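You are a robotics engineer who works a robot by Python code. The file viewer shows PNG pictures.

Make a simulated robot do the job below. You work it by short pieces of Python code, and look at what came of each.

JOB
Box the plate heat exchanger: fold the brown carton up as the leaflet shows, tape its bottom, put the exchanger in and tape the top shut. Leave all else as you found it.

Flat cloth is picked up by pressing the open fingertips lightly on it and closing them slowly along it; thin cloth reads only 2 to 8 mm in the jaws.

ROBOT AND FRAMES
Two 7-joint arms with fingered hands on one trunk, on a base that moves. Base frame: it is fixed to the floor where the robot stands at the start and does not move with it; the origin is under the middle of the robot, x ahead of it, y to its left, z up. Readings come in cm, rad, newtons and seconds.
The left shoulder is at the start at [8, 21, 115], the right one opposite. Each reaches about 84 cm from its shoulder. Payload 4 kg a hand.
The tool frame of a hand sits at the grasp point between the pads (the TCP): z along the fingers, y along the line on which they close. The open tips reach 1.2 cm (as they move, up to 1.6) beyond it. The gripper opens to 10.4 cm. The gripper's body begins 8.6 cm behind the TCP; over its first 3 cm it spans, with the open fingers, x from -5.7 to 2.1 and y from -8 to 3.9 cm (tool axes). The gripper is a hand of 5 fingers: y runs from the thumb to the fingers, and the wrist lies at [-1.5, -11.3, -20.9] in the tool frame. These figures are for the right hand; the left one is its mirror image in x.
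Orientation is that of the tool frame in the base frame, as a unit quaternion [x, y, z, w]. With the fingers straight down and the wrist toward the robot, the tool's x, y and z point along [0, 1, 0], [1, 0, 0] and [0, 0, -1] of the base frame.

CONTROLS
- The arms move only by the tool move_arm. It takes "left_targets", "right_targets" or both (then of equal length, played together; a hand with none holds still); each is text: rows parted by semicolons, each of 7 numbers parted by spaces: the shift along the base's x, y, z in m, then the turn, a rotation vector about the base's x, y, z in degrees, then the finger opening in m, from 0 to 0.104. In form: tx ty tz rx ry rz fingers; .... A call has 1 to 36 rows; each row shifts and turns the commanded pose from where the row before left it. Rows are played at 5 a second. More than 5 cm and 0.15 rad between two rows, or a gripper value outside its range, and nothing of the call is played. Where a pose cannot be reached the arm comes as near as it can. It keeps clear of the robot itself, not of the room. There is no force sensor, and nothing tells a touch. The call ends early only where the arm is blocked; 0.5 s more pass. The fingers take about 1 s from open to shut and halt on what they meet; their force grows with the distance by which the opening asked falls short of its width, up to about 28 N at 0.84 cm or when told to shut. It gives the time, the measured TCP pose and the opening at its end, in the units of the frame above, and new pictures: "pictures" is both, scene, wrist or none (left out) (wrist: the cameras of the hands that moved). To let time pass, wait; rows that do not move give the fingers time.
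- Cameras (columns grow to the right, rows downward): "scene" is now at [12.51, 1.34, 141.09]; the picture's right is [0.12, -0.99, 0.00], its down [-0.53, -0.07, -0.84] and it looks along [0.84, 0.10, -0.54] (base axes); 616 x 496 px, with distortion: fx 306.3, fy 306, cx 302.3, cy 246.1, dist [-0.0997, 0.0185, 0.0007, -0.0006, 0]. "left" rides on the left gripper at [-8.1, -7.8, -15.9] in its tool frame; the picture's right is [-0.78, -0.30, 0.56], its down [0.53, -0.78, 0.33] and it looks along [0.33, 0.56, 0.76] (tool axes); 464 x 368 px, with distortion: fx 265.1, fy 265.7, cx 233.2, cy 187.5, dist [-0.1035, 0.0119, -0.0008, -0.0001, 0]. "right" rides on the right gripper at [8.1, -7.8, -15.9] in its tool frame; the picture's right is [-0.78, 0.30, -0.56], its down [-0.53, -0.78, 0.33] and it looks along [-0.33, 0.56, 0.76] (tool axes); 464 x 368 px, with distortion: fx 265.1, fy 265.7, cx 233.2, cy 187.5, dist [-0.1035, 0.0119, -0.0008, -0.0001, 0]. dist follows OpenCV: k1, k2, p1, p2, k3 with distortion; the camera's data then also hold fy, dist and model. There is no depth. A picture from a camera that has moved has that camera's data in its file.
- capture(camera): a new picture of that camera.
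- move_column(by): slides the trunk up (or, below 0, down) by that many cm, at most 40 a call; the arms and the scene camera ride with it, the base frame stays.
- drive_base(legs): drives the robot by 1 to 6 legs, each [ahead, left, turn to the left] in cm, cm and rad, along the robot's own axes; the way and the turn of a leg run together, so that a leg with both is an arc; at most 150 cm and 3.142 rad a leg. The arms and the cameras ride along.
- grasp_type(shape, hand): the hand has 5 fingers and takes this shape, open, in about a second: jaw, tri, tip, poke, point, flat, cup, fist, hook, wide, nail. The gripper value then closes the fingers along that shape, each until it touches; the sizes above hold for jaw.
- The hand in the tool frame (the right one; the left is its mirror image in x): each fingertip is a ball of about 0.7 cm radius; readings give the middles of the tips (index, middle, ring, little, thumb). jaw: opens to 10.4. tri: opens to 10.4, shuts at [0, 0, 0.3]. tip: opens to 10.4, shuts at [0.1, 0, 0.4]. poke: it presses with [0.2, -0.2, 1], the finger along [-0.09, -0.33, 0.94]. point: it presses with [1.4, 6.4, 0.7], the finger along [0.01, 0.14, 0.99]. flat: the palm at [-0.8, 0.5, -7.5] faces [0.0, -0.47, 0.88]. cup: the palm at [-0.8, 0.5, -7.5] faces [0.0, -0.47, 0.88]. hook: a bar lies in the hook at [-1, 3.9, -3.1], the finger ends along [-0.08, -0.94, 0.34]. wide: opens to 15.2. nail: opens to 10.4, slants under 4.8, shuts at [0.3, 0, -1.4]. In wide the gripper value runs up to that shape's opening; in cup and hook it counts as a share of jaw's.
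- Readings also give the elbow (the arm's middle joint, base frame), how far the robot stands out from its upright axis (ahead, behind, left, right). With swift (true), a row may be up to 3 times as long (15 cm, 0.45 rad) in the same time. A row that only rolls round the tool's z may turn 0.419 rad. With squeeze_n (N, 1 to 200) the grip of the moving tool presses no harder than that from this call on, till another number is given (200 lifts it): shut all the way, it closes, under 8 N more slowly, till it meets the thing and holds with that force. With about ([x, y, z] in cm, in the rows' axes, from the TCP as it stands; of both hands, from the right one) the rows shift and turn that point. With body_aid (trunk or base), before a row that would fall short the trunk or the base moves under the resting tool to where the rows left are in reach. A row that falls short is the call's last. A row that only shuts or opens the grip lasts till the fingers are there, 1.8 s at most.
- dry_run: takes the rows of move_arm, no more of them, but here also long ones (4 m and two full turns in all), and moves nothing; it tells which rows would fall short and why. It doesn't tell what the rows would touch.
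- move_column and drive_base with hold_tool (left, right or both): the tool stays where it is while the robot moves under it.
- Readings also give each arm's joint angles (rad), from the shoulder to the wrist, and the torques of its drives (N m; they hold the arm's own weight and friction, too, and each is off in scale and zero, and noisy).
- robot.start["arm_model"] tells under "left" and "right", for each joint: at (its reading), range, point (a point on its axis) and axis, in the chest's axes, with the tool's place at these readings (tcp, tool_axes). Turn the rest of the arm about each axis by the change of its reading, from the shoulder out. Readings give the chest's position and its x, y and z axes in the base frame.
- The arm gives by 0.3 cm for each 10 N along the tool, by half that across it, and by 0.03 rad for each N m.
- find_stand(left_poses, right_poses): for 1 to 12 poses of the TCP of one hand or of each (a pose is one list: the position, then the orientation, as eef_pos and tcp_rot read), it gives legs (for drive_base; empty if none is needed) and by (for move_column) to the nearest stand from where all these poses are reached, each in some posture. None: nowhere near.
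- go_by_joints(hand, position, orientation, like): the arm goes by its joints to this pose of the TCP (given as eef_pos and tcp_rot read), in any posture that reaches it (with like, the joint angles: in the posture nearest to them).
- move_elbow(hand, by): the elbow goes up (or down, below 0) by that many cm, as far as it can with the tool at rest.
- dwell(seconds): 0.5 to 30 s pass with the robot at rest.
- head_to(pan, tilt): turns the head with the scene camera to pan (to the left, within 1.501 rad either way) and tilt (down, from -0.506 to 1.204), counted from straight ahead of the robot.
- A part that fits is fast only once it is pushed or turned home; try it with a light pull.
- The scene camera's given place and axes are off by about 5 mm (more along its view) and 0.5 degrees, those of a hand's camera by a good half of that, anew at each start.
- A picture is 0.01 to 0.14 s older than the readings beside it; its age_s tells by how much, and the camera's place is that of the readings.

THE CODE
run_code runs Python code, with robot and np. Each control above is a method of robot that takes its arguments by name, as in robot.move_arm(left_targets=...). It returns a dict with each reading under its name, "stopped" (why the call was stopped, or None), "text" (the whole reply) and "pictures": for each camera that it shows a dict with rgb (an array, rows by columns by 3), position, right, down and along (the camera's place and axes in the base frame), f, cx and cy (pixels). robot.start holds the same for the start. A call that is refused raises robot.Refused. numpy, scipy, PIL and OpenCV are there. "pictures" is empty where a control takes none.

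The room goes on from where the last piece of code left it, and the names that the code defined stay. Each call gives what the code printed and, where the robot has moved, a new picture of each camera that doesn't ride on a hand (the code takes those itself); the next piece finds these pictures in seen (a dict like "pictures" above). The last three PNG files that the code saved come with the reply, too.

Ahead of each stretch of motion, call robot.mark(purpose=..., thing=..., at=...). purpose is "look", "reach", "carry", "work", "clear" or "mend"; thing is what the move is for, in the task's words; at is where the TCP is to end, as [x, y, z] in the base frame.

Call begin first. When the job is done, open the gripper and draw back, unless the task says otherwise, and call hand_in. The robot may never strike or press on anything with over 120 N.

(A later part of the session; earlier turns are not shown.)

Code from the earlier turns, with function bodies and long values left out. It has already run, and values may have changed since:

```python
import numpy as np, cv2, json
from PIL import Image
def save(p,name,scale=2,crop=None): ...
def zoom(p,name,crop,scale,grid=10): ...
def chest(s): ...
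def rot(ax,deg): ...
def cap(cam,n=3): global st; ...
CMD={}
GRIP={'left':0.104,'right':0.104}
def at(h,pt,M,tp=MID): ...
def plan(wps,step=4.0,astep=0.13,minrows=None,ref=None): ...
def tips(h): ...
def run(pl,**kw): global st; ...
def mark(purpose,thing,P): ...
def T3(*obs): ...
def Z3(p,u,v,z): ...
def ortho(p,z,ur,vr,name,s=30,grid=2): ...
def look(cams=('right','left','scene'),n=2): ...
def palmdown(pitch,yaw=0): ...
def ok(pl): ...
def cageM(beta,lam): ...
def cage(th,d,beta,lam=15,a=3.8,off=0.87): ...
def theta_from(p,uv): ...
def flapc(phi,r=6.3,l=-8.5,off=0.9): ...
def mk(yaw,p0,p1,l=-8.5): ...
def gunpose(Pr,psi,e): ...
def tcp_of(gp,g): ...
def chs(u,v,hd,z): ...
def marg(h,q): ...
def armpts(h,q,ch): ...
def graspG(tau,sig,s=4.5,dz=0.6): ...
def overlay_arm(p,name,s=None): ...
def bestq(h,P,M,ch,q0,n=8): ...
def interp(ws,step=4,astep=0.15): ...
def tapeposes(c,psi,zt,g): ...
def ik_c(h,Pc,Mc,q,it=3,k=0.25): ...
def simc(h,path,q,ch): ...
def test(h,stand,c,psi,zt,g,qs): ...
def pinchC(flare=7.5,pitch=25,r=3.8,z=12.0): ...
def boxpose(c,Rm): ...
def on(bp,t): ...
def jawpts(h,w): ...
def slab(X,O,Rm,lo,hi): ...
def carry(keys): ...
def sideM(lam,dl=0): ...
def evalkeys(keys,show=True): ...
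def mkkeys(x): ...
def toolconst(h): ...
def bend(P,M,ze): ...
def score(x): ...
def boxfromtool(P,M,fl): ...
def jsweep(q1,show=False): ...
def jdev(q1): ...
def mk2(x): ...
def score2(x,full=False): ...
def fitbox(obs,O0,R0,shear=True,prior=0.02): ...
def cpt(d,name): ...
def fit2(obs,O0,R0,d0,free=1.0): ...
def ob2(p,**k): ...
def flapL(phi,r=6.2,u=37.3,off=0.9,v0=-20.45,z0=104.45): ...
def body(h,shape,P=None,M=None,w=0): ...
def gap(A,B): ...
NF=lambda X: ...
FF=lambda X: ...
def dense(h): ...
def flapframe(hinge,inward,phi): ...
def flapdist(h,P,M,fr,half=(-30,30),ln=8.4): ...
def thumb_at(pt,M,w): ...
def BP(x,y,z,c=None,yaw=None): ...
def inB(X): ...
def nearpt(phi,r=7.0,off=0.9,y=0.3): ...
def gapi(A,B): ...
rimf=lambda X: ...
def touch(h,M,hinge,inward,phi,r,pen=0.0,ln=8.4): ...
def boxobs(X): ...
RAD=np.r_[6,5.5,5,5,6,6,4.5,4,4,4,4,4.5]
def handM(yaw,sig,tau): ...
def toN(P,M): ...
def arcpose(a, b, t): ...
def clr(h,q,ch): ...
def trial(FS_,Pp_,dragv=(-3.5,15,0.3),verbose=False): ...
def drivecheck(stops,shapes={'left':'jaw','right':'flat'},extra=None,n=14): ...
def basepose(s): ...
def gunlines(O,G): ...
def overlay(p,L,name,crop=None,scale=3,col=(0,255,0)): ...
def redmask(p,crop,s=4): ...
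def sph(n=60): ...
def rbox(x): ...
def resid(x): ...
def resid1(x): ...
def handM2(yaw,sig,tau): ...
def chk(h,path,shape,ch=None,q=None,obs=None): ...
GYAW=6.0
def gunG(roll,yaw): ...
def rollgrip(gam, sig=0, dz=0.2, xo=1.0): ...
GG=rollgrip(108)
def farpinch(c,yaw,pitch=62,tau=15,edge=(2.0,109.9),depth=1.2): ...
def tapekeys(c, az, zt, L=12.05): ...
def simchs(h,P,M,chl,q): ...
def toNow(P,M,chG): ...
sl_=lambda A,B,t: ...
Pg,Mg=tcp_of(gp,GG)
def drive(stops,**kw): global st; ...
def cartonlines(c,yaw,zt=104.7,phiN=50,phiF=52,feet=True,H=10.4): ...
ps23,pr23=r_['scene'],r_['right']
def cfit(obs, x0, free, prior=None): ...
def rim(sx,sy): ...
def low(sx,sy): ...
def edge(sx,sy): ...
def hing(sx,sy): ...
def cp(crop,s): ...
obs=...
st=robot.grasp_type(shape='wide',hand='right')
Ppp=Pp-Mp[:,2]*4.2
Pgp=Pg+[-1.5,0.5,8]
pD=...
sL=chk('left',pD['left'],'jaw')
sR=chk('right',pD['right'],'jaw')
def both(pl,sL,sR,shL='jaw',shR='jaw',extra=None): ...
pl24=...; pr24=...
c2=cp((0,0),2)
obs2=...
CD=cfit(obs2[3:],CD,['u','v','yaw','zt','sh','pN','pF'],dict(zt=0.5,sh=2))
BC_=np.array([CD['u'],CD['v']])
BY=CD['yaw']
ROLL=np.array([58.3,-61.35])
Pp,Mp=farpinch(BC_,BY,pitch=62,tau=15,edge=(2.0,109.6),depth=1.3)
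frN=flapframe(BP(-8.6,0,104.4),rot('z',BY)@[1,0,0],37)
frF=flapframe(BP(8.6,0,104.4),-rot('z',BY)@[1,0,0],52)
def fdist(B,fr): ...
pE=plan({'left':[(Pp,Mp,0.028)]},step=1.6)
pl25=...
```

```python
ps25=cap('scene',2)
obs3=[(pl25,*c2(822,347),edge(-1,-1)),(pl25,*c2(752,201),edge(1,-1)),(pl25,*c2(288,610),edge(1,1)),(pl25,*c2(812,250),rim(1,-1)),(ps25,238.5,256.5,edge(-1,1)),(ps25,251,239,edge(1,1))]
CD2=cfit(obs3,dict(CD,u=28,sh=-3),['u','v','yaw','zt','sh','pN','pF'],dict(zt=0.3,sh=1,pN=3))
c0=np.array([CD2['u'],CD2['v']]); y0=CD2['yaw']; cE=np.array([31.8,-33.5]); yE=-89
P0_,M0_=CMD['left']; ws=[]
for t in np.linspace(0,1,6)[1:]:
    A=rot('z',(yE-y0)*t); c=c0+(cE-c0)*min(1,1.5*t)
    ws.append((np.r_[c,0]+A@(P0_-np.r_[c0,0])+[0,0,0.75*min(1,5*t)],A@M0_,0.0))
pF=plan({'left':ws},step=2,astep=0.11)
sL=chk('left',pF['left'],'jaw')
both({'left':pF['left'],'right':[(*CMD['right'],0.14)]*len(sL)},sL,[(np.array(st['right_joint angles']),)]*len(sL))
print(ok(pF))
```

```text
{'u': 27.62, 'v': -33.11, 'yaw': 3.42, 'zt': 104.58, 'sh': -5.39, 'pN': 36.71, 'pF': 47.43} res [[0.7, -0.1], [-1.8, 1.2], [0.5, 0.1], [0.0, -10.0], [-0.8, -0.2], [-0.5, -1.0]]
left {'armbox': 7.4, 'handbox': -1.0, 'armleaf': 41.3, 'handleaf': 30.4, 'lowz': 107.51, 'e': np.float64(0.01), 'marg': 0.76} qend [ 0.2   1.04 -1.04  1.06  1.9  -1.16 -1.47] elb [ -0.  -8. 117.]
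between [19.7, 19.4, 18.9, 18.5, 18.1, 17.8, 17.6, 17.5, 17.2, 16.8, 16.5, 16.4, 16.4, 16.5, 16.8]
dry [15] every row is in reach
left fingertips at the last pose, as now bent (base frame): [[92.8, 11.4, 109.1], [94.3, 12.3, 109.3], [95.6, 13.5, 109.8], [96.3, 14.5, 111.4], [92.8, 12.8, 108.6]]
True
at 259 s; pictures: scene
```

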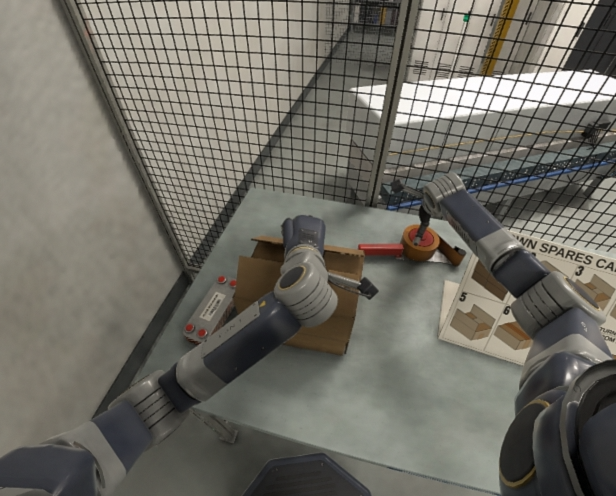

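```python
mark('carry','carton',pF['left'][-1][0]); run(pF); r_=look(('left','scene'),3); pl26,ps26=r_['left'],r_['scene']; print(tips('left').round(2))
zoom(ps26,'s.png',(180,190,420,390),5,10)
```

```text
left tcp [ 31.79 -37.62 109.08] err [-0.04  0.11 -0.12] rot [-0.58 -0.3   0.05] w 0.14 elbow [ -0.66  -8.63 116.38] q [0.201, 1.016, -1.007, 1.077, 1.868, -1.168, -1.461]
[[ 31.35 -38.59 109.02]
 [ 32.96 -37.97 109.35]
 [ 34.48 -37.28 109.74]
 [ 35.64 -36.83 111.36]
 [ 31.65 -37.09 108.62]]
at 262 s; pictures: scene, l.png, s.png
```

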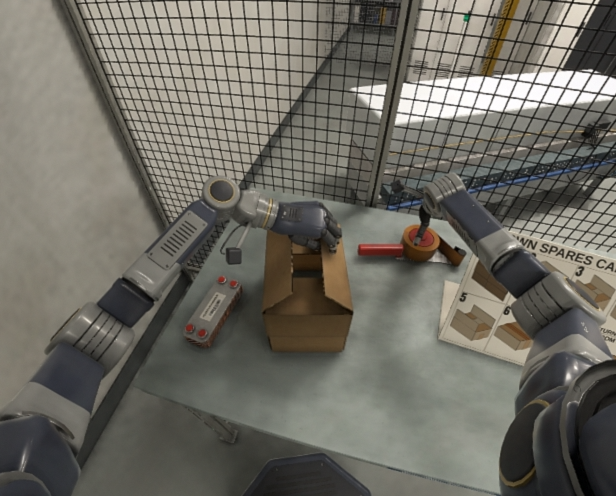

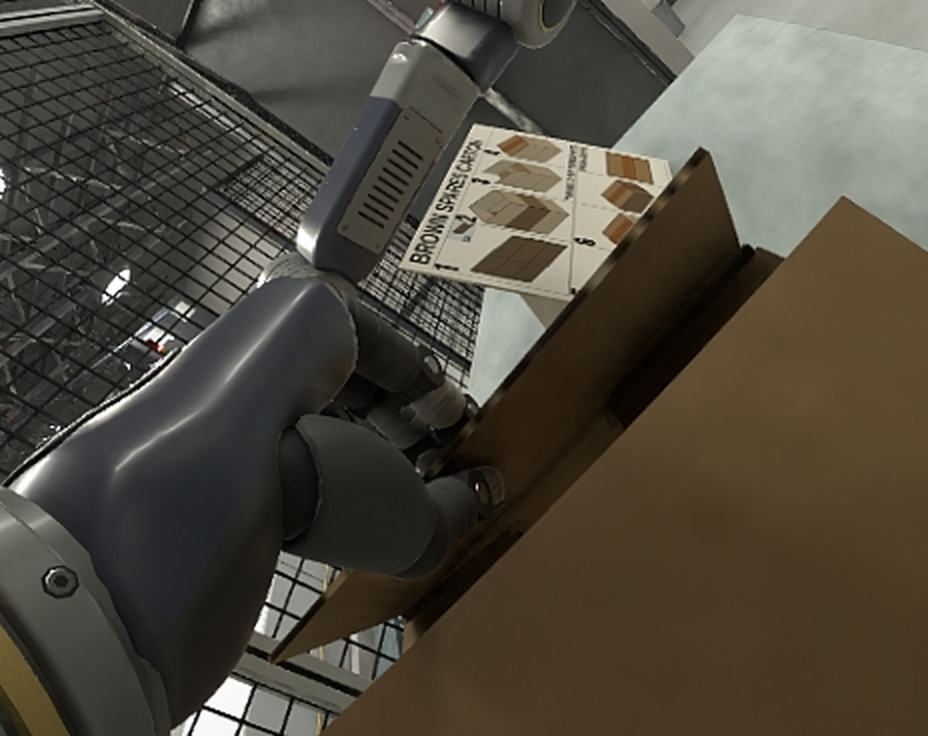

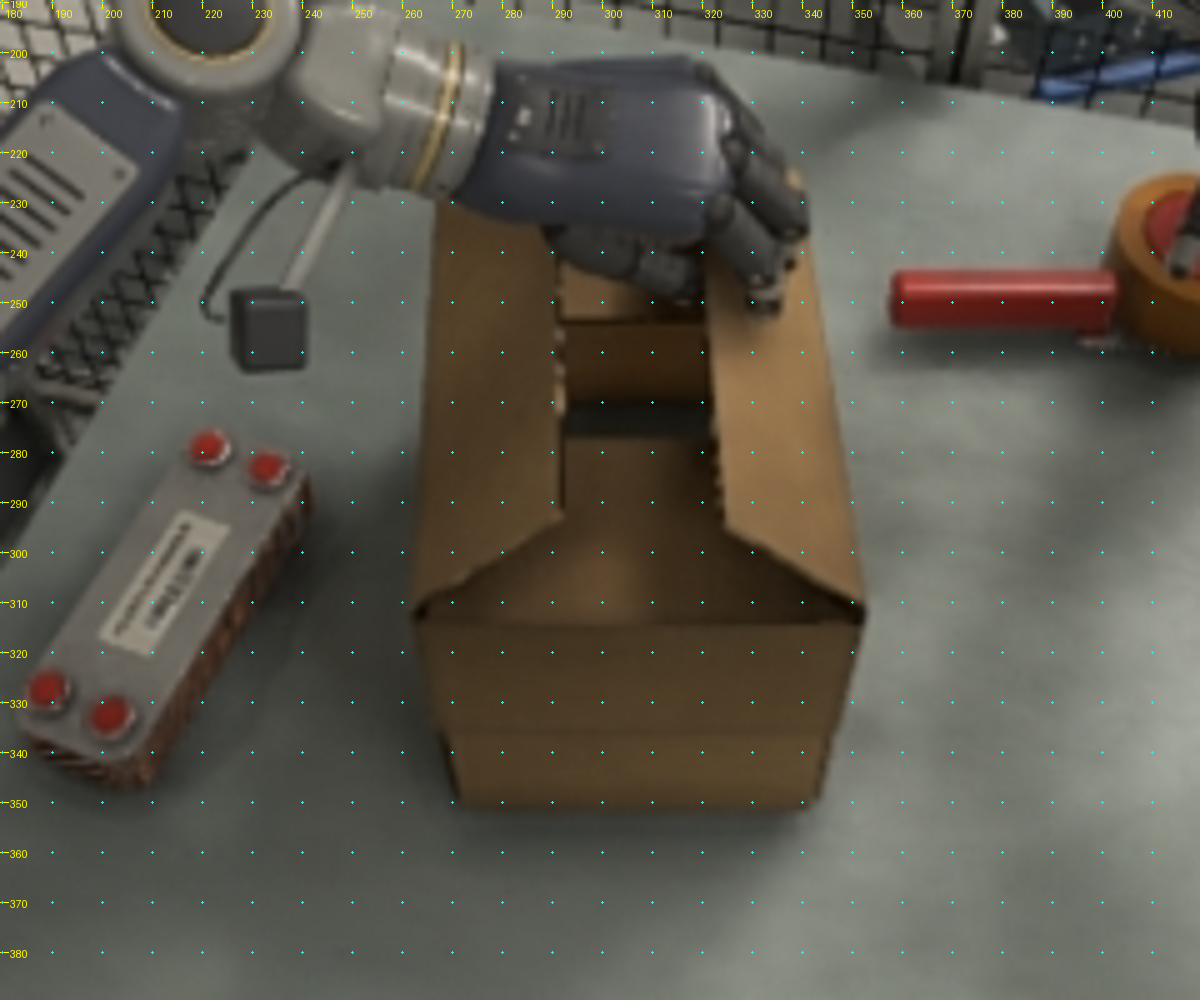

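```python
b=cp((180,190),5)
obs4=[(ps26,*b(415,615),rim(-1,-1)),(ps26,*b(865,617),rim(1,-1)),(ps26,*b(562,516),edge(-1,-1)),(ps26,*b(727,530),edge(1,-1)),(ps26,*b(440,733),low(-1,-1)),(ps26,*b(835,737),low(1,-1)),(ps26,*b(800,172),rim(1,1)),
      (pl26,*c2(704,149),edge(1,-1)),(pl26,*c2(272,660),edge(1,1)),(pl26,*c2(841,197),edge(-1,-1))]
CD=cfit(obs4,dict(CD,u=31,v=-33,yaw=-76,sh=-2),['u','v','yaw','zt','sh','pN','pF'],dict(zt=0.5,sh=3))
overlay(ps26,cartonlines((CD['u'],CD['v']),CD['yaw'],CD['zt'],CD['pN'],CD['pF']),'s.png',(180,190,420,390),5)
```

```text
{'u': 30.21, 'v': -33.3, 'yaw': -74.57, 'zt': 104.94, 'sh': -4.04, 'pN': 46.02, 'pF': 42.95} res [[0.5, -2.8], [1.0, 0.5], [1.9, 0.0], [-0.1, -2.5], [0.5, -2.6], [1.0, 0.1], [1.2, 0.1], [-0.1, 0.8], [-1.4, -0.0], [2.0, -0.3]]
at 262 s; pictures: s.png
```

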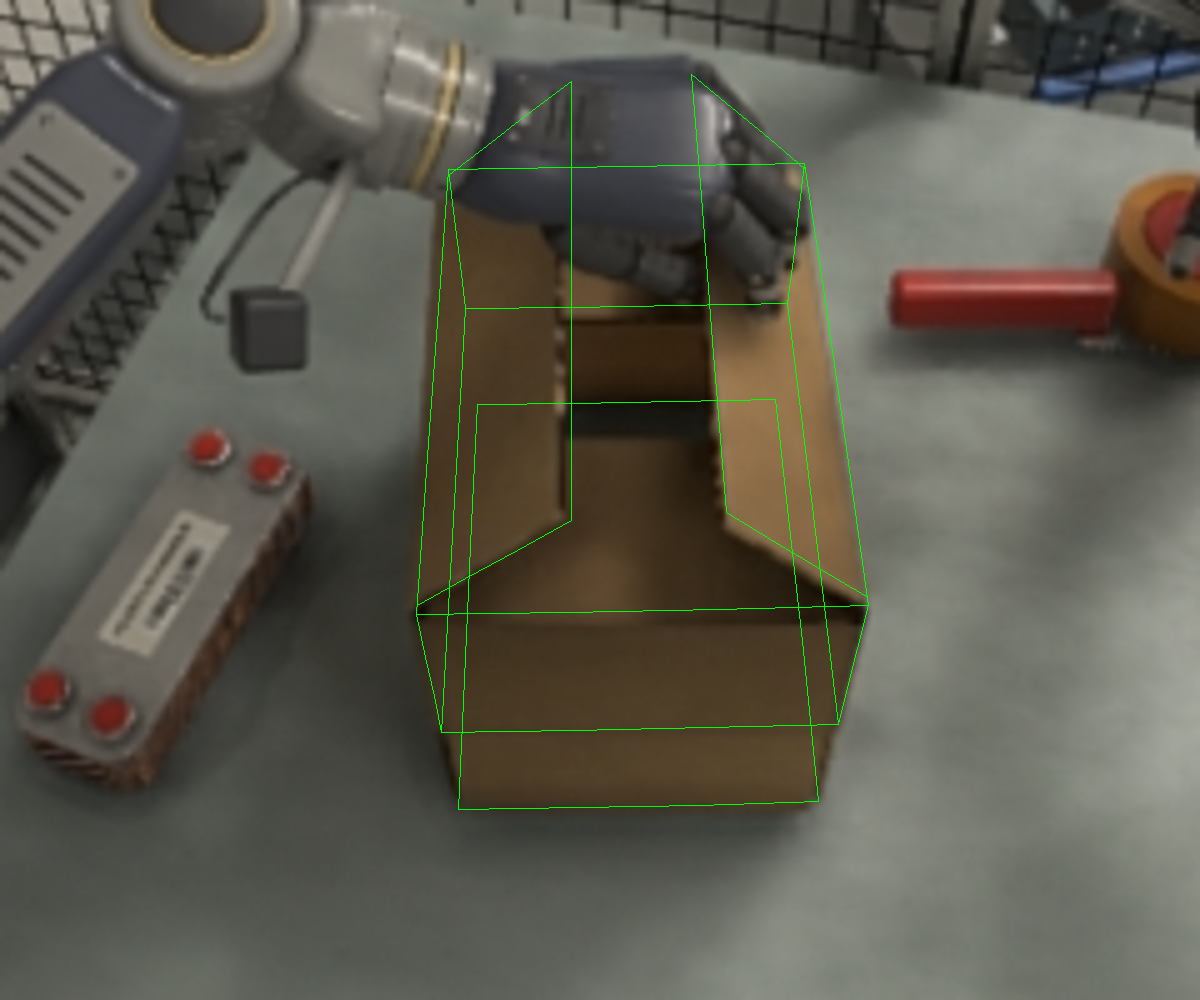

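```python
c0=np.array([CD['u'],CD['v']]); cE=np.array([31.6,-33.3]); P0_,M0_=CMD['left']; ws=[]
for t in (0.5,1):
    A=rot('z',-23*t); c=c0+(cE-c0)*t
    ws.append((np.r_[c,0]+A@(P0_-np.r_[c0,0])+[0,0,-0.2*t],A@M0_,0.0))
pF=plan({'left':ws},step=2,astep=0.09)
sL=chk('left',pF['left'],'jaw')
if ok(pF):
    mark('carry','carton',pF['left'][-1][0]); run(pF); r_=look(('left','scene'),3); pl27,ps27=r_['left'],r_['scene']; print(tips('left').round(2))
    zoom(ps27,'s.png',(180,190,420,390),5,10)
```

```text
left {'armbox': 7.4, 'handbox': -1.0, 'armleaf': 48.2, 'handleaf': 29.6, 'lowz': 107.7, 'e': np.float64(0.0), 'marg': 0.4} qend [-0.07  1.22 -0.95  0.51  2.04 -1.61 -1.87] elb [  5. -14. 122.]
dry [6] every row is in reach
left fingertips at the last pose, as now bent (base frame): [[92.2, 11.0, 108.9], [93.9, 11.6, 109.2], [95.4, 12.2, 109.7], [96.6, 12.7, 111.2], [92.6, 12.4, 108.6]]
left tcp [ 31.44 -37.82 109.06] err [0.09 0.19 0.06] rot [-0.68  0.14  0.  ] w 0.15 elbow [  4.88 -13.36 121.27] q [-0.065, 1.213, -0.925, 0.524, 2.016, -1.614, -1.869]
[[ 30.73 -38.59 108.95]
 [ 32.38 -38.6  109.33]
 [ 34.07 -38.5  109.7 ]
 [ 35.31 -38.6  111.33]
 [ 31.45 -37.37 108.61]]
at 264 s; pictures: scene, l.png, s.png
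```

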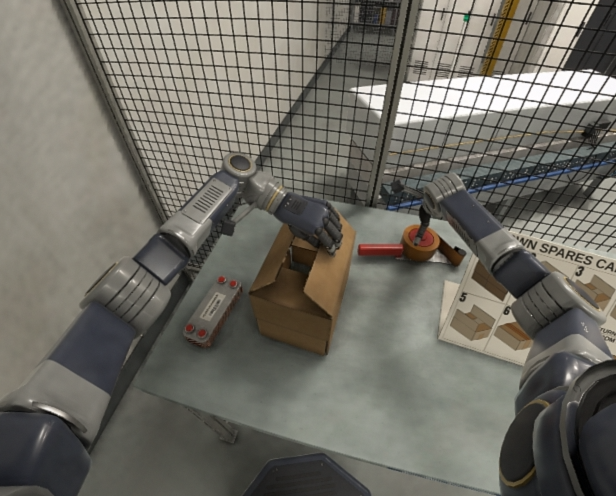

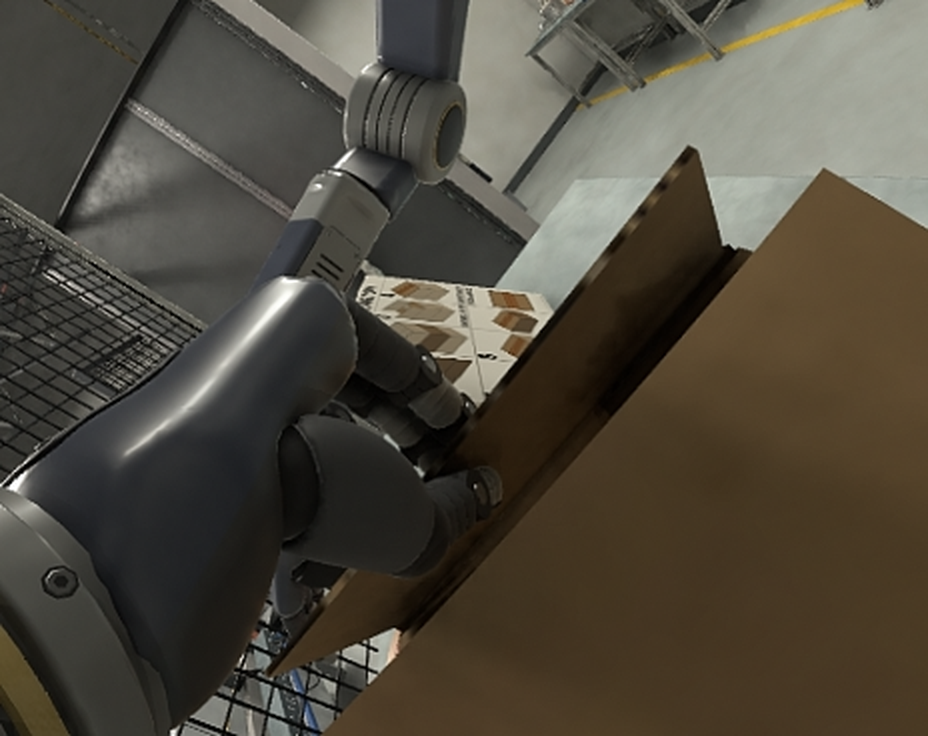

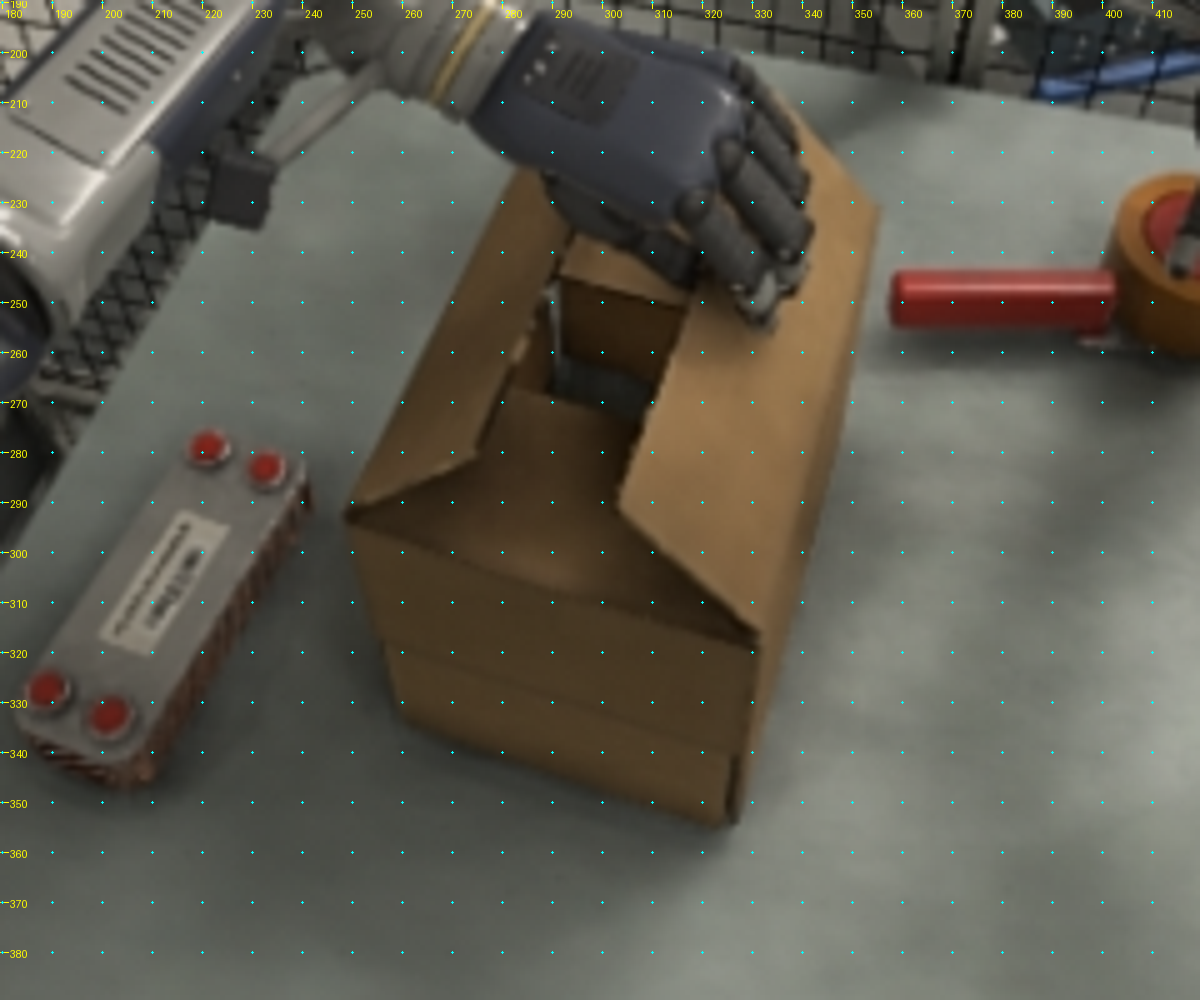

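```python
b=cp((180,190),5)
obs5=[(ps27,*b(345,518),rim(-1,-1)),(ps27,*b(762,642),rim(1,-1)),(ps27,*b(478,456),edge(-1,-1)),(ps27,*b(617,506),edge(1,-1)),(ps27,*b(738,755),low(1,-1)),(ps27,*b(882,210),rim(1,1)),
      (pl27,*c2(692,147),edge(1,-1)),(pl27,*c2(270,675),edge(1,1)),(pl27,*c2(824,169),edge(-1,-1))]
CD=cfit(obs5,dict(CD,u=31,v=-33,yaw=-96,sh=-2),['u','v','yaw','zt','sh','pN','pF'],dict(zt=0.5,sh=3))
BC_=np.array([CD['u'],CD['v']]); BY=CD['yaw']
gp=gunG(ROLL,GYAW); Pg,Mg=tcp_of(gp,GG)
P0_,M0_=CMD['left']
Mhov=palmdown(-8,BY+20); Phov,_=at('left',BP(1.0,-3,116),Mhov)
pG=plan({'left':[(P0_-M0_[:,2]*3.6,M0_,0.022),(P0_-M0_[:,2]*6+[-1.5,1.5,0.5],sl_(M0_,Mhov,0.3),0.022),(Phov+[0,0,2.5],Mhov,0.022)],
         'right':[(Pg+[-0.2,0,5.5],Mg,0.14),(Pg+[0,0,3.2],Mg,0.14),(Pg,Mg,0.138)]},step=[1.3,2.5,3])
pG['left']=[(p,m,max(g,0.016)) for p,m,g in pG['left']]
sL=chk('left',pG['left'],'jaw'); sR=chk('right',pG['right'],'jaw'); both(pG,sL,sR); print(Phov,[p[0].round(1) for p in pG['left']])
frN=flapframe(BP(-8.6,0,104.5),rot('z',BY)@[1,0,0],37)
print([fdist(body('left','jaw',*p),frN) for p in pG['left']])
ok(pG)
```

```text
{'u': 31.19, 'v': -33.29, 'yaw': -93.41, 'zt': 104.86, 'sh': -3.23, 'pN': 46.62, 'pF': 44.16} res [[0.6, -1.5], [-0.6, 1.3], [0.4, 2.0], [-0.4, -0.1], [0.9, 1.7], [0.5, -0.6], [-0.1, 1.5], [-1.7, -0.1], [0.4, -0.4]]
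left {'armbox': 12.2, 'handbox': -0.8, 'armleaf': 48.7, 'handleaf': 29.9, 'lowz': 108.26, 'e': np.float64(0.01), 'marg': 0.35} qend [ 0.55  0.87 -0.96  1.27  1.91 -1.36 -1.26] elb [ -9.  -5. 113.]
right {'armbox': 13.4, 'handbox': 10.4, 'armleaf': 4.1, 'handleaf': 5.5, 'lowz': 87.45, 'e': np.float64(0.02), 'marg': 0.45} qend [ 0.57  1.07 -1.26  0.49  0.61 -0.73  0.76] elb [ 20. -70. 118.]
between [17.1, 18.0, 19.1, 21.0, 23.1, 25.1, 27.1, 29.1, 30.0]
[ 25.05 -27.33 108.27] [array([ 31.3, -37.6, 109.9]), array([ 31.2, -37. , 111. ]), array([ 31.1, -36.1, 112.1]), array([ 30.5, -34.9, 113.6]), array([ 29.4, -33.4, 114.6]), array([ 28.5, -32. , 114.5]), array([ 27.4, -30.5, 113.9]), array([ 26.3, -28.9, 112.7]), array([ 25. , -27.3, 110.8])]
[1.83, 2.21, 2.44, 2.7, 2.47, 1.51, 0.68, 0.73, -0.41]
dry [9, 9] every row is in reach
left fingertips at the last pose, as now bent (base frame): [[83.1, 18.7, 110.9], [84.2, 20.0, 110.7], [85.2, 21.4, 110.7], [86.1, 22.7, 112.0], [82.7, 20.0, 110.3]]
right fingertips at the last pose, as now bent (base frame): [[133.4, 2.6, 89.5], [133.8, 0.9, 89.4], [134.1, -0.7, 89.8], [133.9, -2.4, 91.9], [118.3, -0.4, 89.6]]
at 264 s; pictures: scene
```

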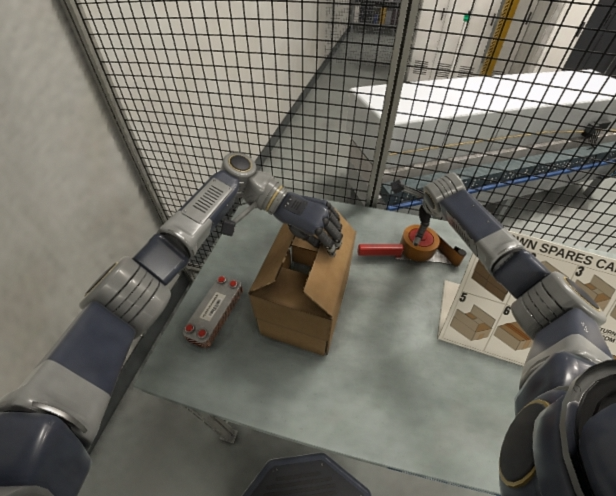

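```python
Mhov=palmdown(0,BY+20); Phov,_=at('left',BP(1.5,-3,119.5),Mhov)
pG=plan({'left':[(P0_-M0_[:,2]*3.6,M0_,0.022),(P0_-M0_[:,2]*6+[-1.5,1.5,0.3],sl_(M0_,Mhov,0.35),0.022),(Phov,Mhov,0.022)],
         'right':[(Pg+[-0.2,0,5.5],Mg,0.14),(Pg+[0,0,3.2],Mg,0.14),(Pg,Mg,0.138)]},step=[1.3,2.5,3])
pG['left']=[(p,m,max(g,0.016)) for p,m,g in pG['left']]
print(Phov,[fdist(body('left','jaw',*p),frN) for p in pG['left']])
if ok(pG):
    mark('reach','tape gun',Pg)
    if run(pG):
        prA=cap('right',2)
        st=robot.grasp_type(shape='flat',hand='left'); GRIP['left']=0.104
        r_=look(('right','left','scene'),2); print(tips('right').round(2))
```

```text
[ 24.73 -26.87 112.87] [1.86, 2.24, 2.44, 2.7, 2.33, 1.31, 1.35, 1.47]
dry [8, 8] every row is in reach
left fingertips at the last pose, as now bent (base frame): [[82.7, 19.0, 112.9], [83.7, 20.3, 112.8], [84.8, 21.7, 112.8], [85.8, 22.8, 114.2], [82.2, 20.3, 112.5]]
right fingertips at the last pose, as now bent (base frame): [[133.4, 2.6, 89.5], [133.8, 0.9, 89.4], [134.1, -0.7, 89.8], [133.9, -2.4, 91.9], [118.3, -0.4, 89.6]]
left tcp [ 24.69 -26.69 112.96] err [-0.04  0.18  0.09] rot [-0.04 -0.29  0.13] w 2.2 elbow [ -7.58  -2.37 115.99] q [0.567, 1.004, -1.023, 1.342, 1.876, -1.351, -1.112]
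right tcp [ 58.39 -60.12  88.56] err [-0.11  0.25 -0.04] rot [ 0.16 -0.05 -0.24] w 13.81 elbow [ 19.58 -69.85 117.6 ] q [0.578, 1.056, -1.236, 0.513, 0.583, -0.745, 0.764]
[[ 65.95 -61.17  89.35]
 [ 65.63 -62.88  89.2 ]
 [ 65.38 -64.41  89.59]
 [ 64.55 -65.93  91.73]
 [ 50.92 -58.49  89.44]]
at 267 s; pictures: scene, r.png, l.png, s.png
```

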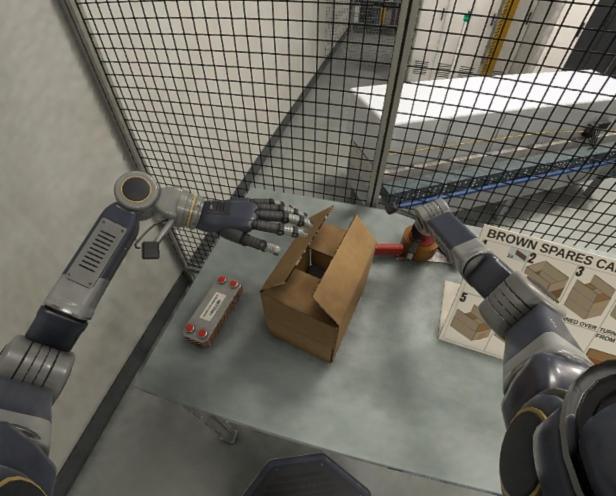

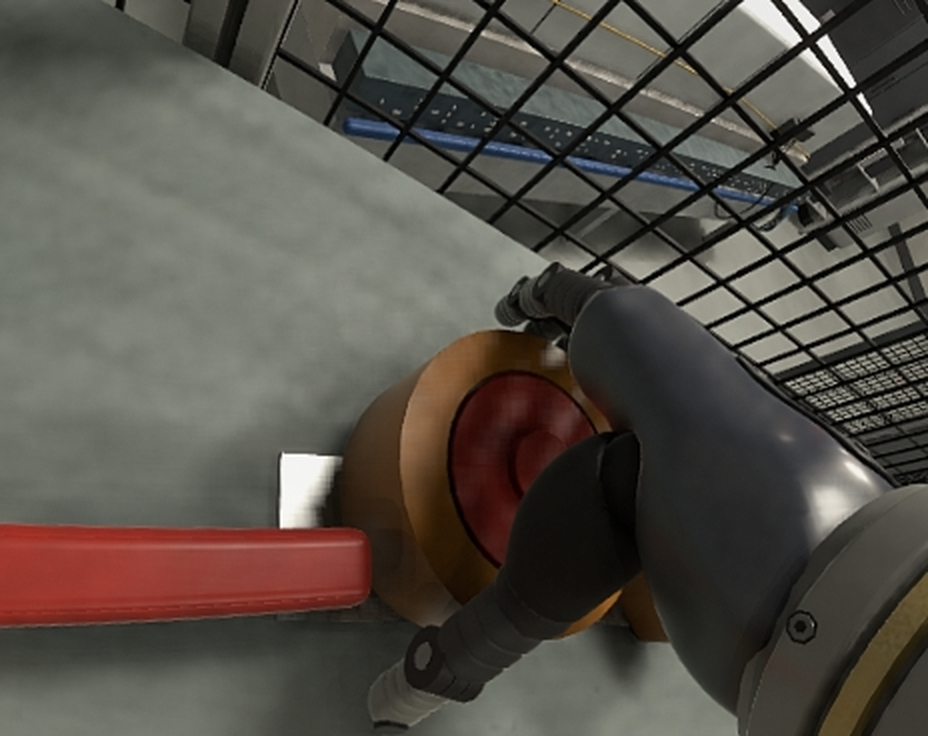

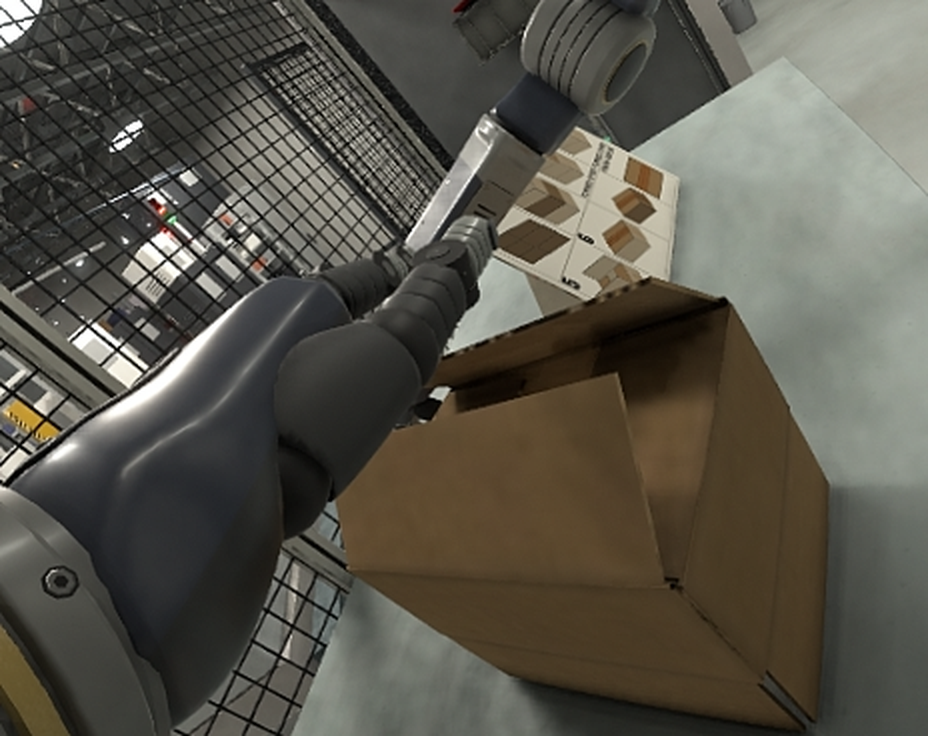

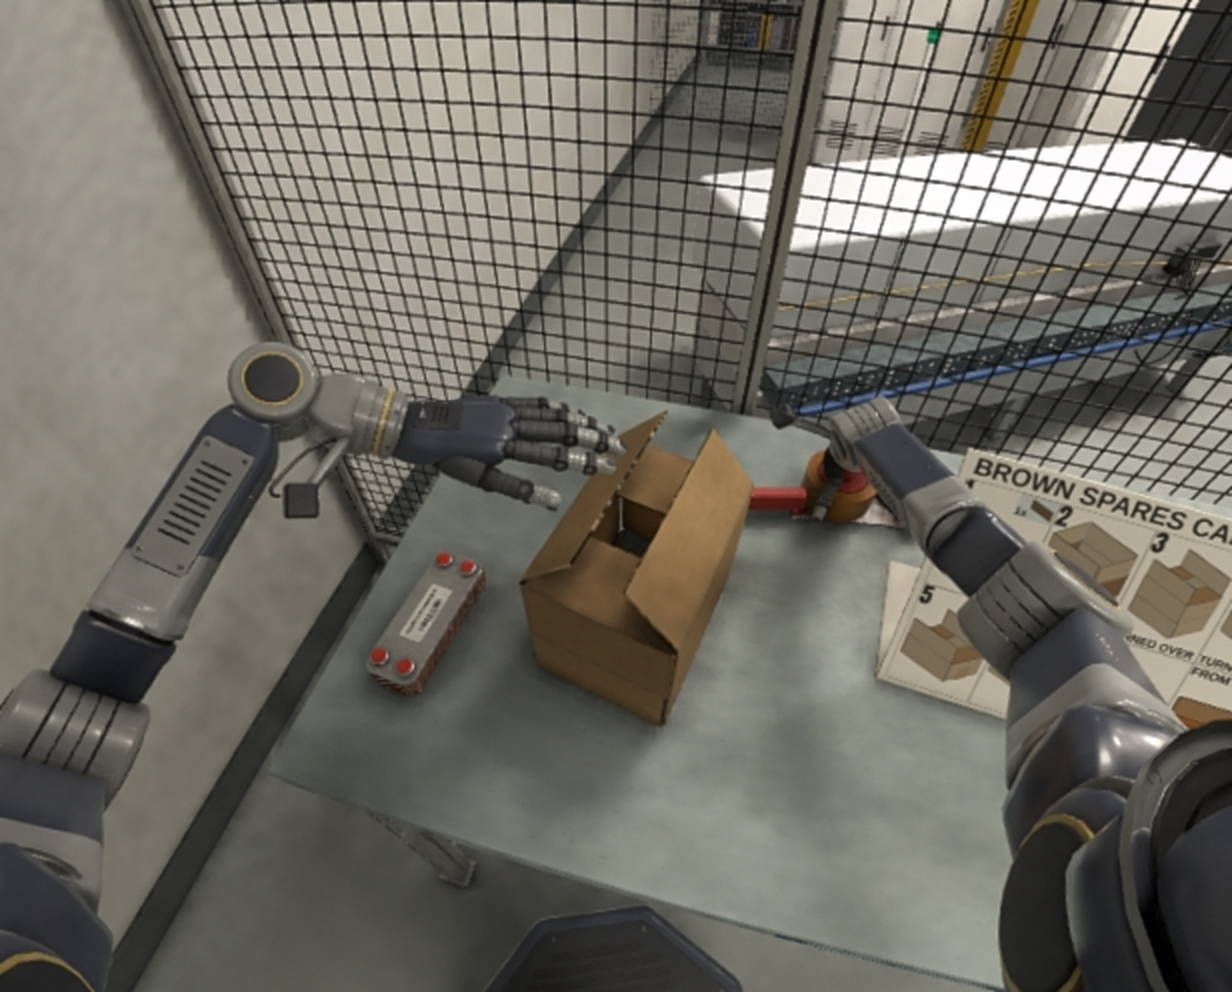

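```python
pl28,ps28=r_['left'],r_['scene']
run({'right':[(CMD['right'][0],CMD['right'][1],0.0)]})
print(np.round(st['right_fingertips'],2)); print(tips('right').round(2)); pr29=look(('right',),3)['right']
print([k for k in st.keys()])
TQ0=np.mean([robot.capture(camera='right')['right_joint torques'] for i in range(4)],0) if 'right_joint torques' in st else None
obs6=[(pl28,*c2(618,373),edge(-1,-1)),(pl28,*c2(652,278),edge(1,-1)),(pl28,*c2(729,302),rim(1,-1)),(pl28,*c2(679,590),rim(-1,-1)),(pl28,*c2(349,570),rim(-1,1)),(pl28,*c2(791,410),low(1,-1)),(pl28,*c2(764,678),low(-1,-1)),
      (ps28,*c2(522,582),rim(-1,-1)),(ps28,*c2(678,653),rim(1,-1)),(ps28,*c2(753,482),rim(1,1)),(ps28,*c2(713,430),edge(1,1)),(ps28,*c2(667,412),edge(-1,1)),(ps28,*c2(626,594),edge(1,-1))]
CD=cfit(obs6,dict(CD,u=31,v=-36,yaw=-98,sh=-2),['u','v','yaw','zt','sh','pN','pF'],dict(zt=0.5,sh=3))
BC_=np.array([CD['u'],CD['v']]); BY=CD['yaw']
overlay(pl28,cartonlines(BC_,BY,CD['zt'],CD['pN'],CD['pF']),'l.png',None,2)
```

```text
right tcp [ 58.38 -59.94  88.84] err [-0.13  0.43  0.24] rot [ 0.16 -0.05 -0.24] w 11.05 elbow [ 19.58 -69.85 117.6 ] q [0.578, 1.058, -1.236, 0.513, 0.583, -0.745, 0.764]
[[ 0.6   6.26  0.12]
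 [-1.06  5.48  0.38]
 [-2.74  5.54 -0.01]
 [-4.32  5.75 -1.96]
 [ 0.05 -7.04 -0.37]]
[[ 64.62 -60.68  88.72]
 [ 63.51 -62.14  88.46]
 [ 63.21 -63.79  88.84]
 [ 63.08 -65.39  90.79]
 [ 51.51 -58.4   89.21]]
['stopped', 'text', 'time_s', 'left_eef_pos', 'left_tcp_rot', 'left_width', 'left_shape', 'left_fingertips', 'left_joint angles', 'left_joint torques', 'left_elbow', 'right_eef_pos', 'right_tcp_rot', 'right_width', 'right_shape', 'right_fingertips', 'right_joint angles', 'right_joint torques', 'right_elbow', "right joints allow a turn about the tool's z of", 'trunk travel left (down, up)', 'robot x, y, heading', 'stands out', 'chest position', 'chest axes', 'head pan, tilt', 'pictures']
Traceback (most recent call last):
  File "code172", line 5, in <module>
    TQ0=np.mean([robot.capture(camera='right')['right_joint torques'] for i in range(4)],0) if 'right_joint torques' in st else None
                 ~~~~~~~~~~~~~~~~~~~~~~~~~~~~~^^^^^^^^^^^^^^^^^^^^^^^
KeyError: 'right_joint torques'
at 269 s; pictures: scene, r.png
```

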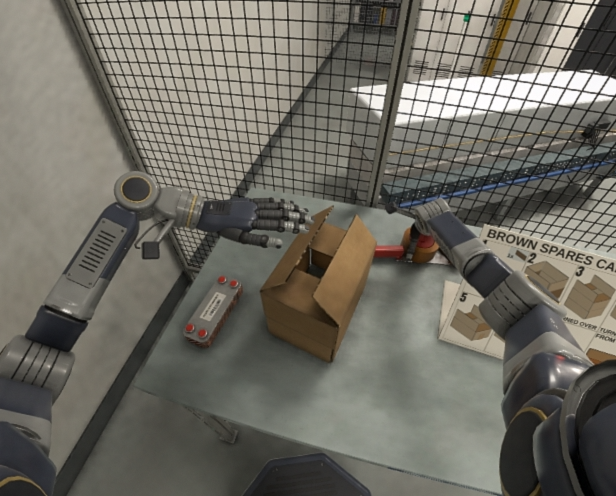

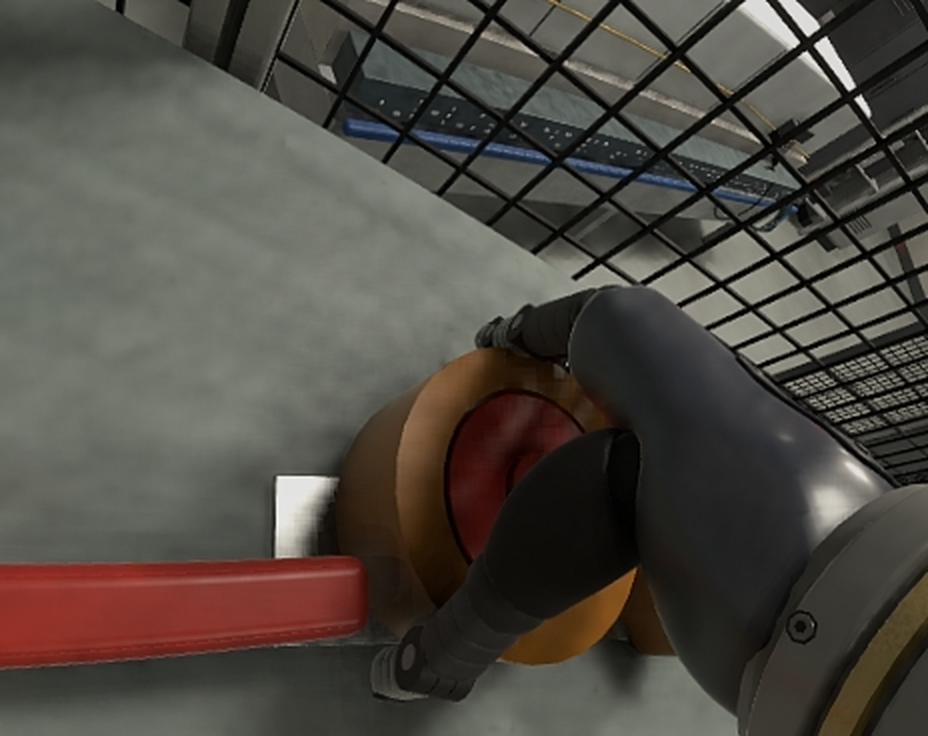

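```python
obs6=[(pl28,*c2(618,373),edge(-1,-1)),(pl28,*c2(652,278),edge(1,-1)),(pl28,*c2(729,302),rim(1,-1)),(pl28,*c2(679,590),rim(-1,-1)),(pl28,*c2(349,570),rim(-1,1)),(pl28,*c2(791,410),low(1,-1)),(pl28,*c2(764,678),low(-1,-1)),
      (ps28,*c2(522,582),rim(-1,-1)),(ps28,*c2(678,653),rim(1,-1)),(ps28,*c2(753,482),rim(1,1)),(ps28,*c2(713,430),edge(1,1)),(ps28,*c2(667,412),edge(-1,1)),(ps28,*c2(626,594),edge(1,-1))]
CD=cfit(obs6,dict(CD,u=31,v=-36,yaw=-98,sh=-2),['u','v','yaw','zt','sh','pN','pF'],dict(zt=0.5,sh=3))
BC_=np.array([CD['u'],CD['v']]); BY=CD['yaw']
overlay(pl28,cartonlines(BC_,BY,CD['zt'],CD['pN'],CD['pF']),'l.png',None,2)
print(st['right_joint torques'],st['stands out'])
P0_,M0_=CMD['right']
pH=plan({'right':[(P0_+[-0.3,0,4.5],M0_,0.0)]},step=1.5)
if ok(pH):
    mark('carry','tape gun',pH['right'][-1][0]); run(pH); print(np.round(st['right_fingertips'],2),st['right_joint torques']); pr30=look(('right',),3)['right']; ps30=cap('scene',3); zoom(ps30,'s.png',(340,180,500,290),7,0)
```

```text
{'u': 30.83, 'v': -36.65, 'yaw': -101.14, 'zt': 104.54, 'sh': -2.78, 'pN': 41.39, 'pF': 41.79} res [[1.1, 0.8], [-0.8, 0.7], [-0.3, -2.6], [-1.5, -2.9], [0.1, -0.5], [0.8, 0.5], [1.9, 1.3], [-0.1, 0.1], [0.1, 1.5], [0.1, -0.1], [0.4, -0.8], [-1.5, -0.5], [0.8, -0.8]]
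[-0.36, 13.92, 2.36, 2.69, -0.33, 0.2, 0.01] [75.1, 27.0, 43.3, 49.9]
dry [4] every row is in reach
right fingertips at the last pose, as now bent (base frame): [[131.9, 2.2, 93.0], [131.3, 0.4, 92.7], [131.6, -1.1, 93.1], [132.1, -2.7, 95.1], [118.8, -0.4, 93.5]]
right tcp [ 58.14 -60.15  93.12] err [-0.07  0.22  0.02] rot [ 0.16 -0.05 -0.24] w 2.13 elbow [ 19.38 -72.13 118.47] q [0.668, 1.101, -1.274, 0.698, 0.597, -0.881, 0.794]
[[ 0.6   0.84  0.1 ]
 [-1.15  0.97  0.11]
 [-2.75  3.8  -0.01]
 [-4.32  2.59 -1.2 ]
 [ 0.11  0.03 -0.4 ]] [-0.88, 15.67, 3.86, 3.21, -0.45, 0.61, 0.04]
at 271 s; pictures: scene, l.png, r.png, s.png
```

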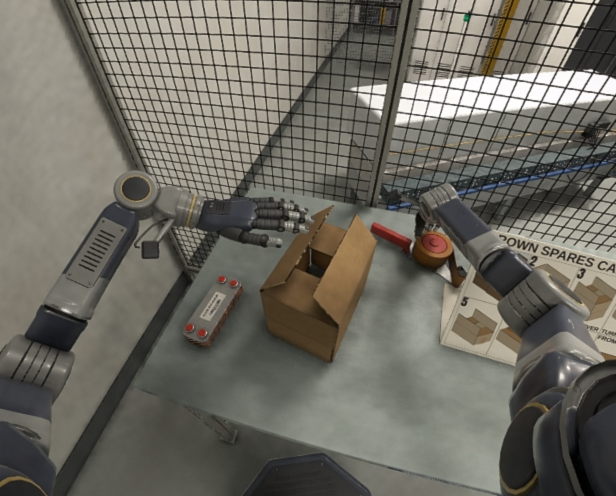

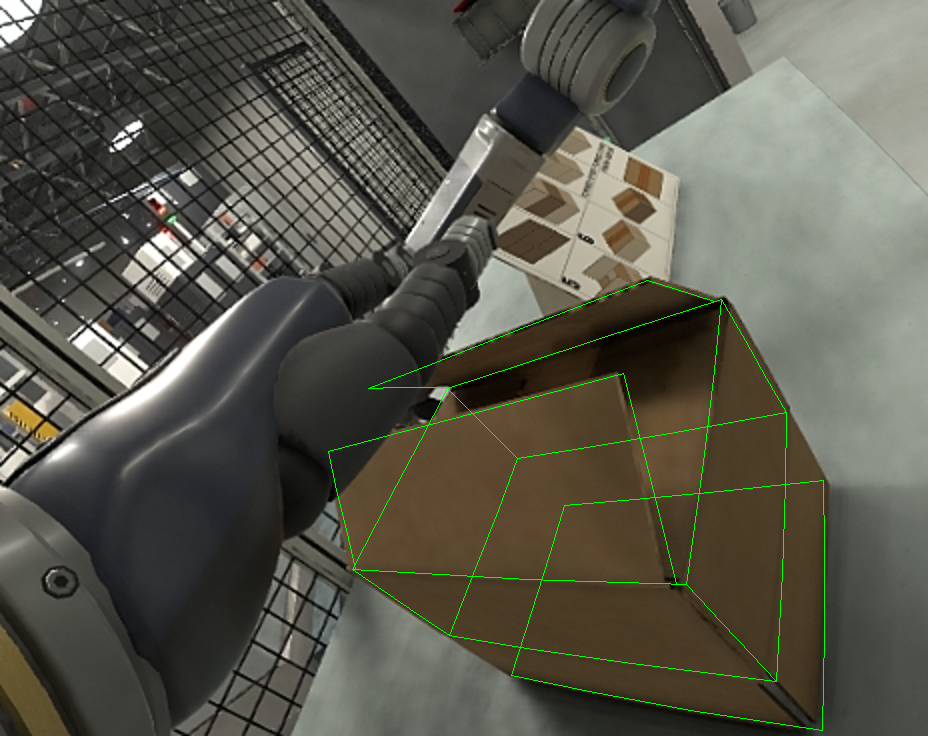

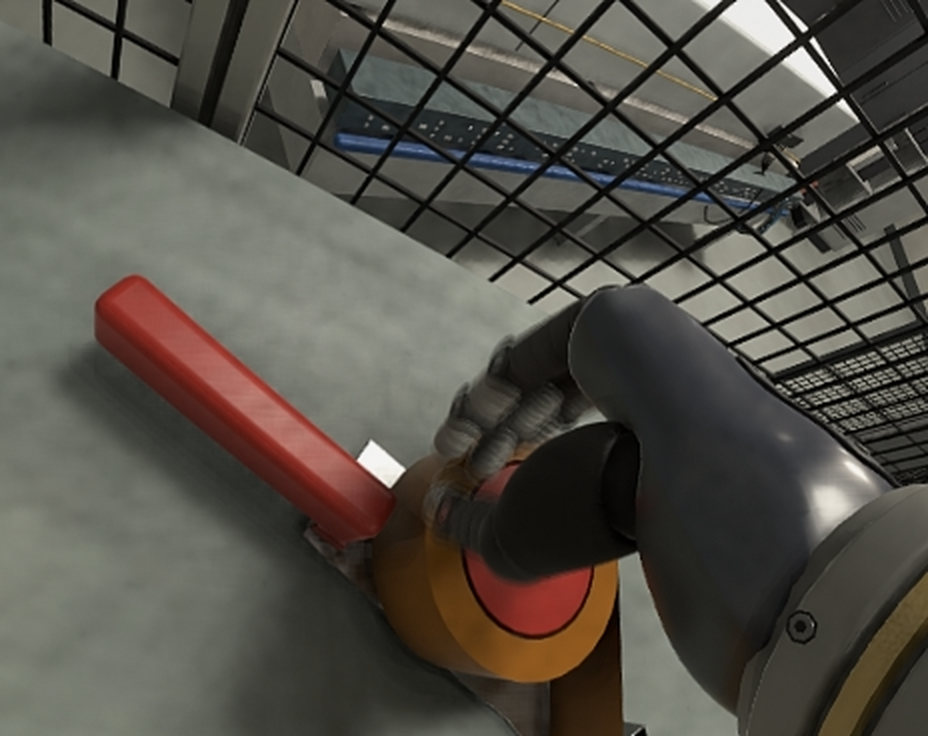

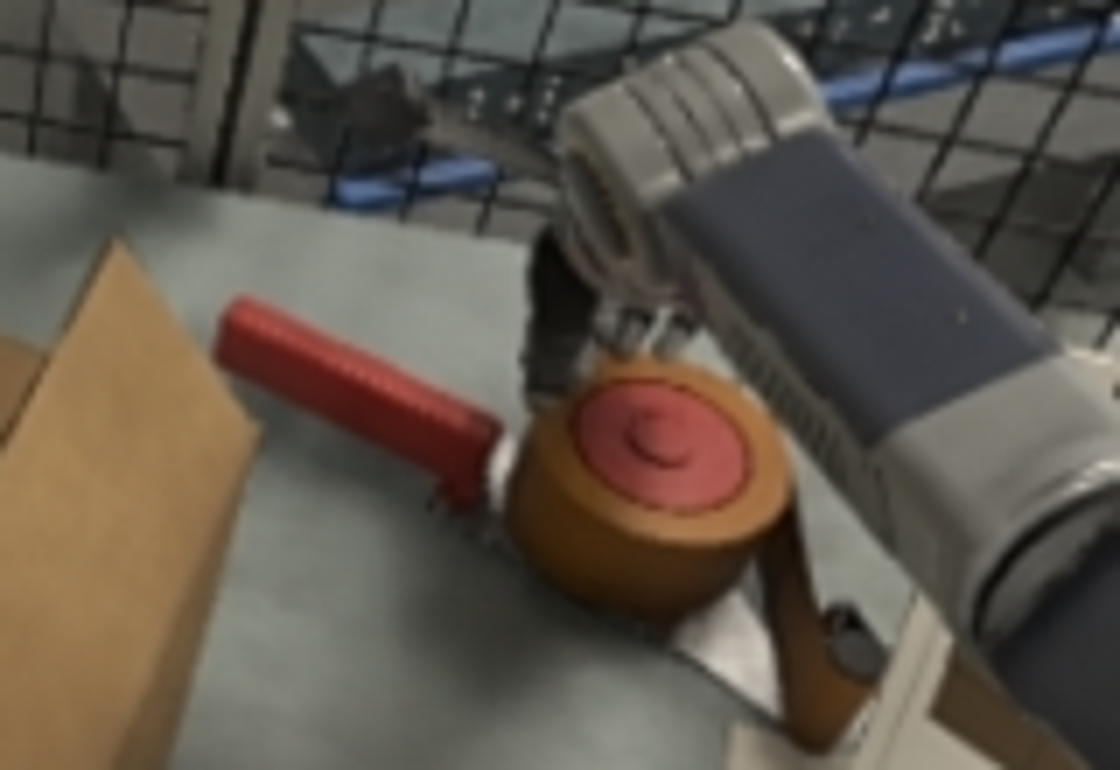

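```python
pr31=cap('right',4); ps31=cap('scene',5); save(pr31,'r.png',2)
zoom(ps31,'s.png',(380,200,616,400),5,0)
im=Image.fromarray(np.concatenate([ps28['rgb'][190:420,400:616],ps31['rgb'][190:420,400:616]],1)).resize((1296,690),Image.BICUBIC); im.save('g1.png')
print(robot.dwell.__doc__ if False else '', st['right_width'])
```

```text
2.13
at 271 s; pictures: r.png, s.png, g1.png
```

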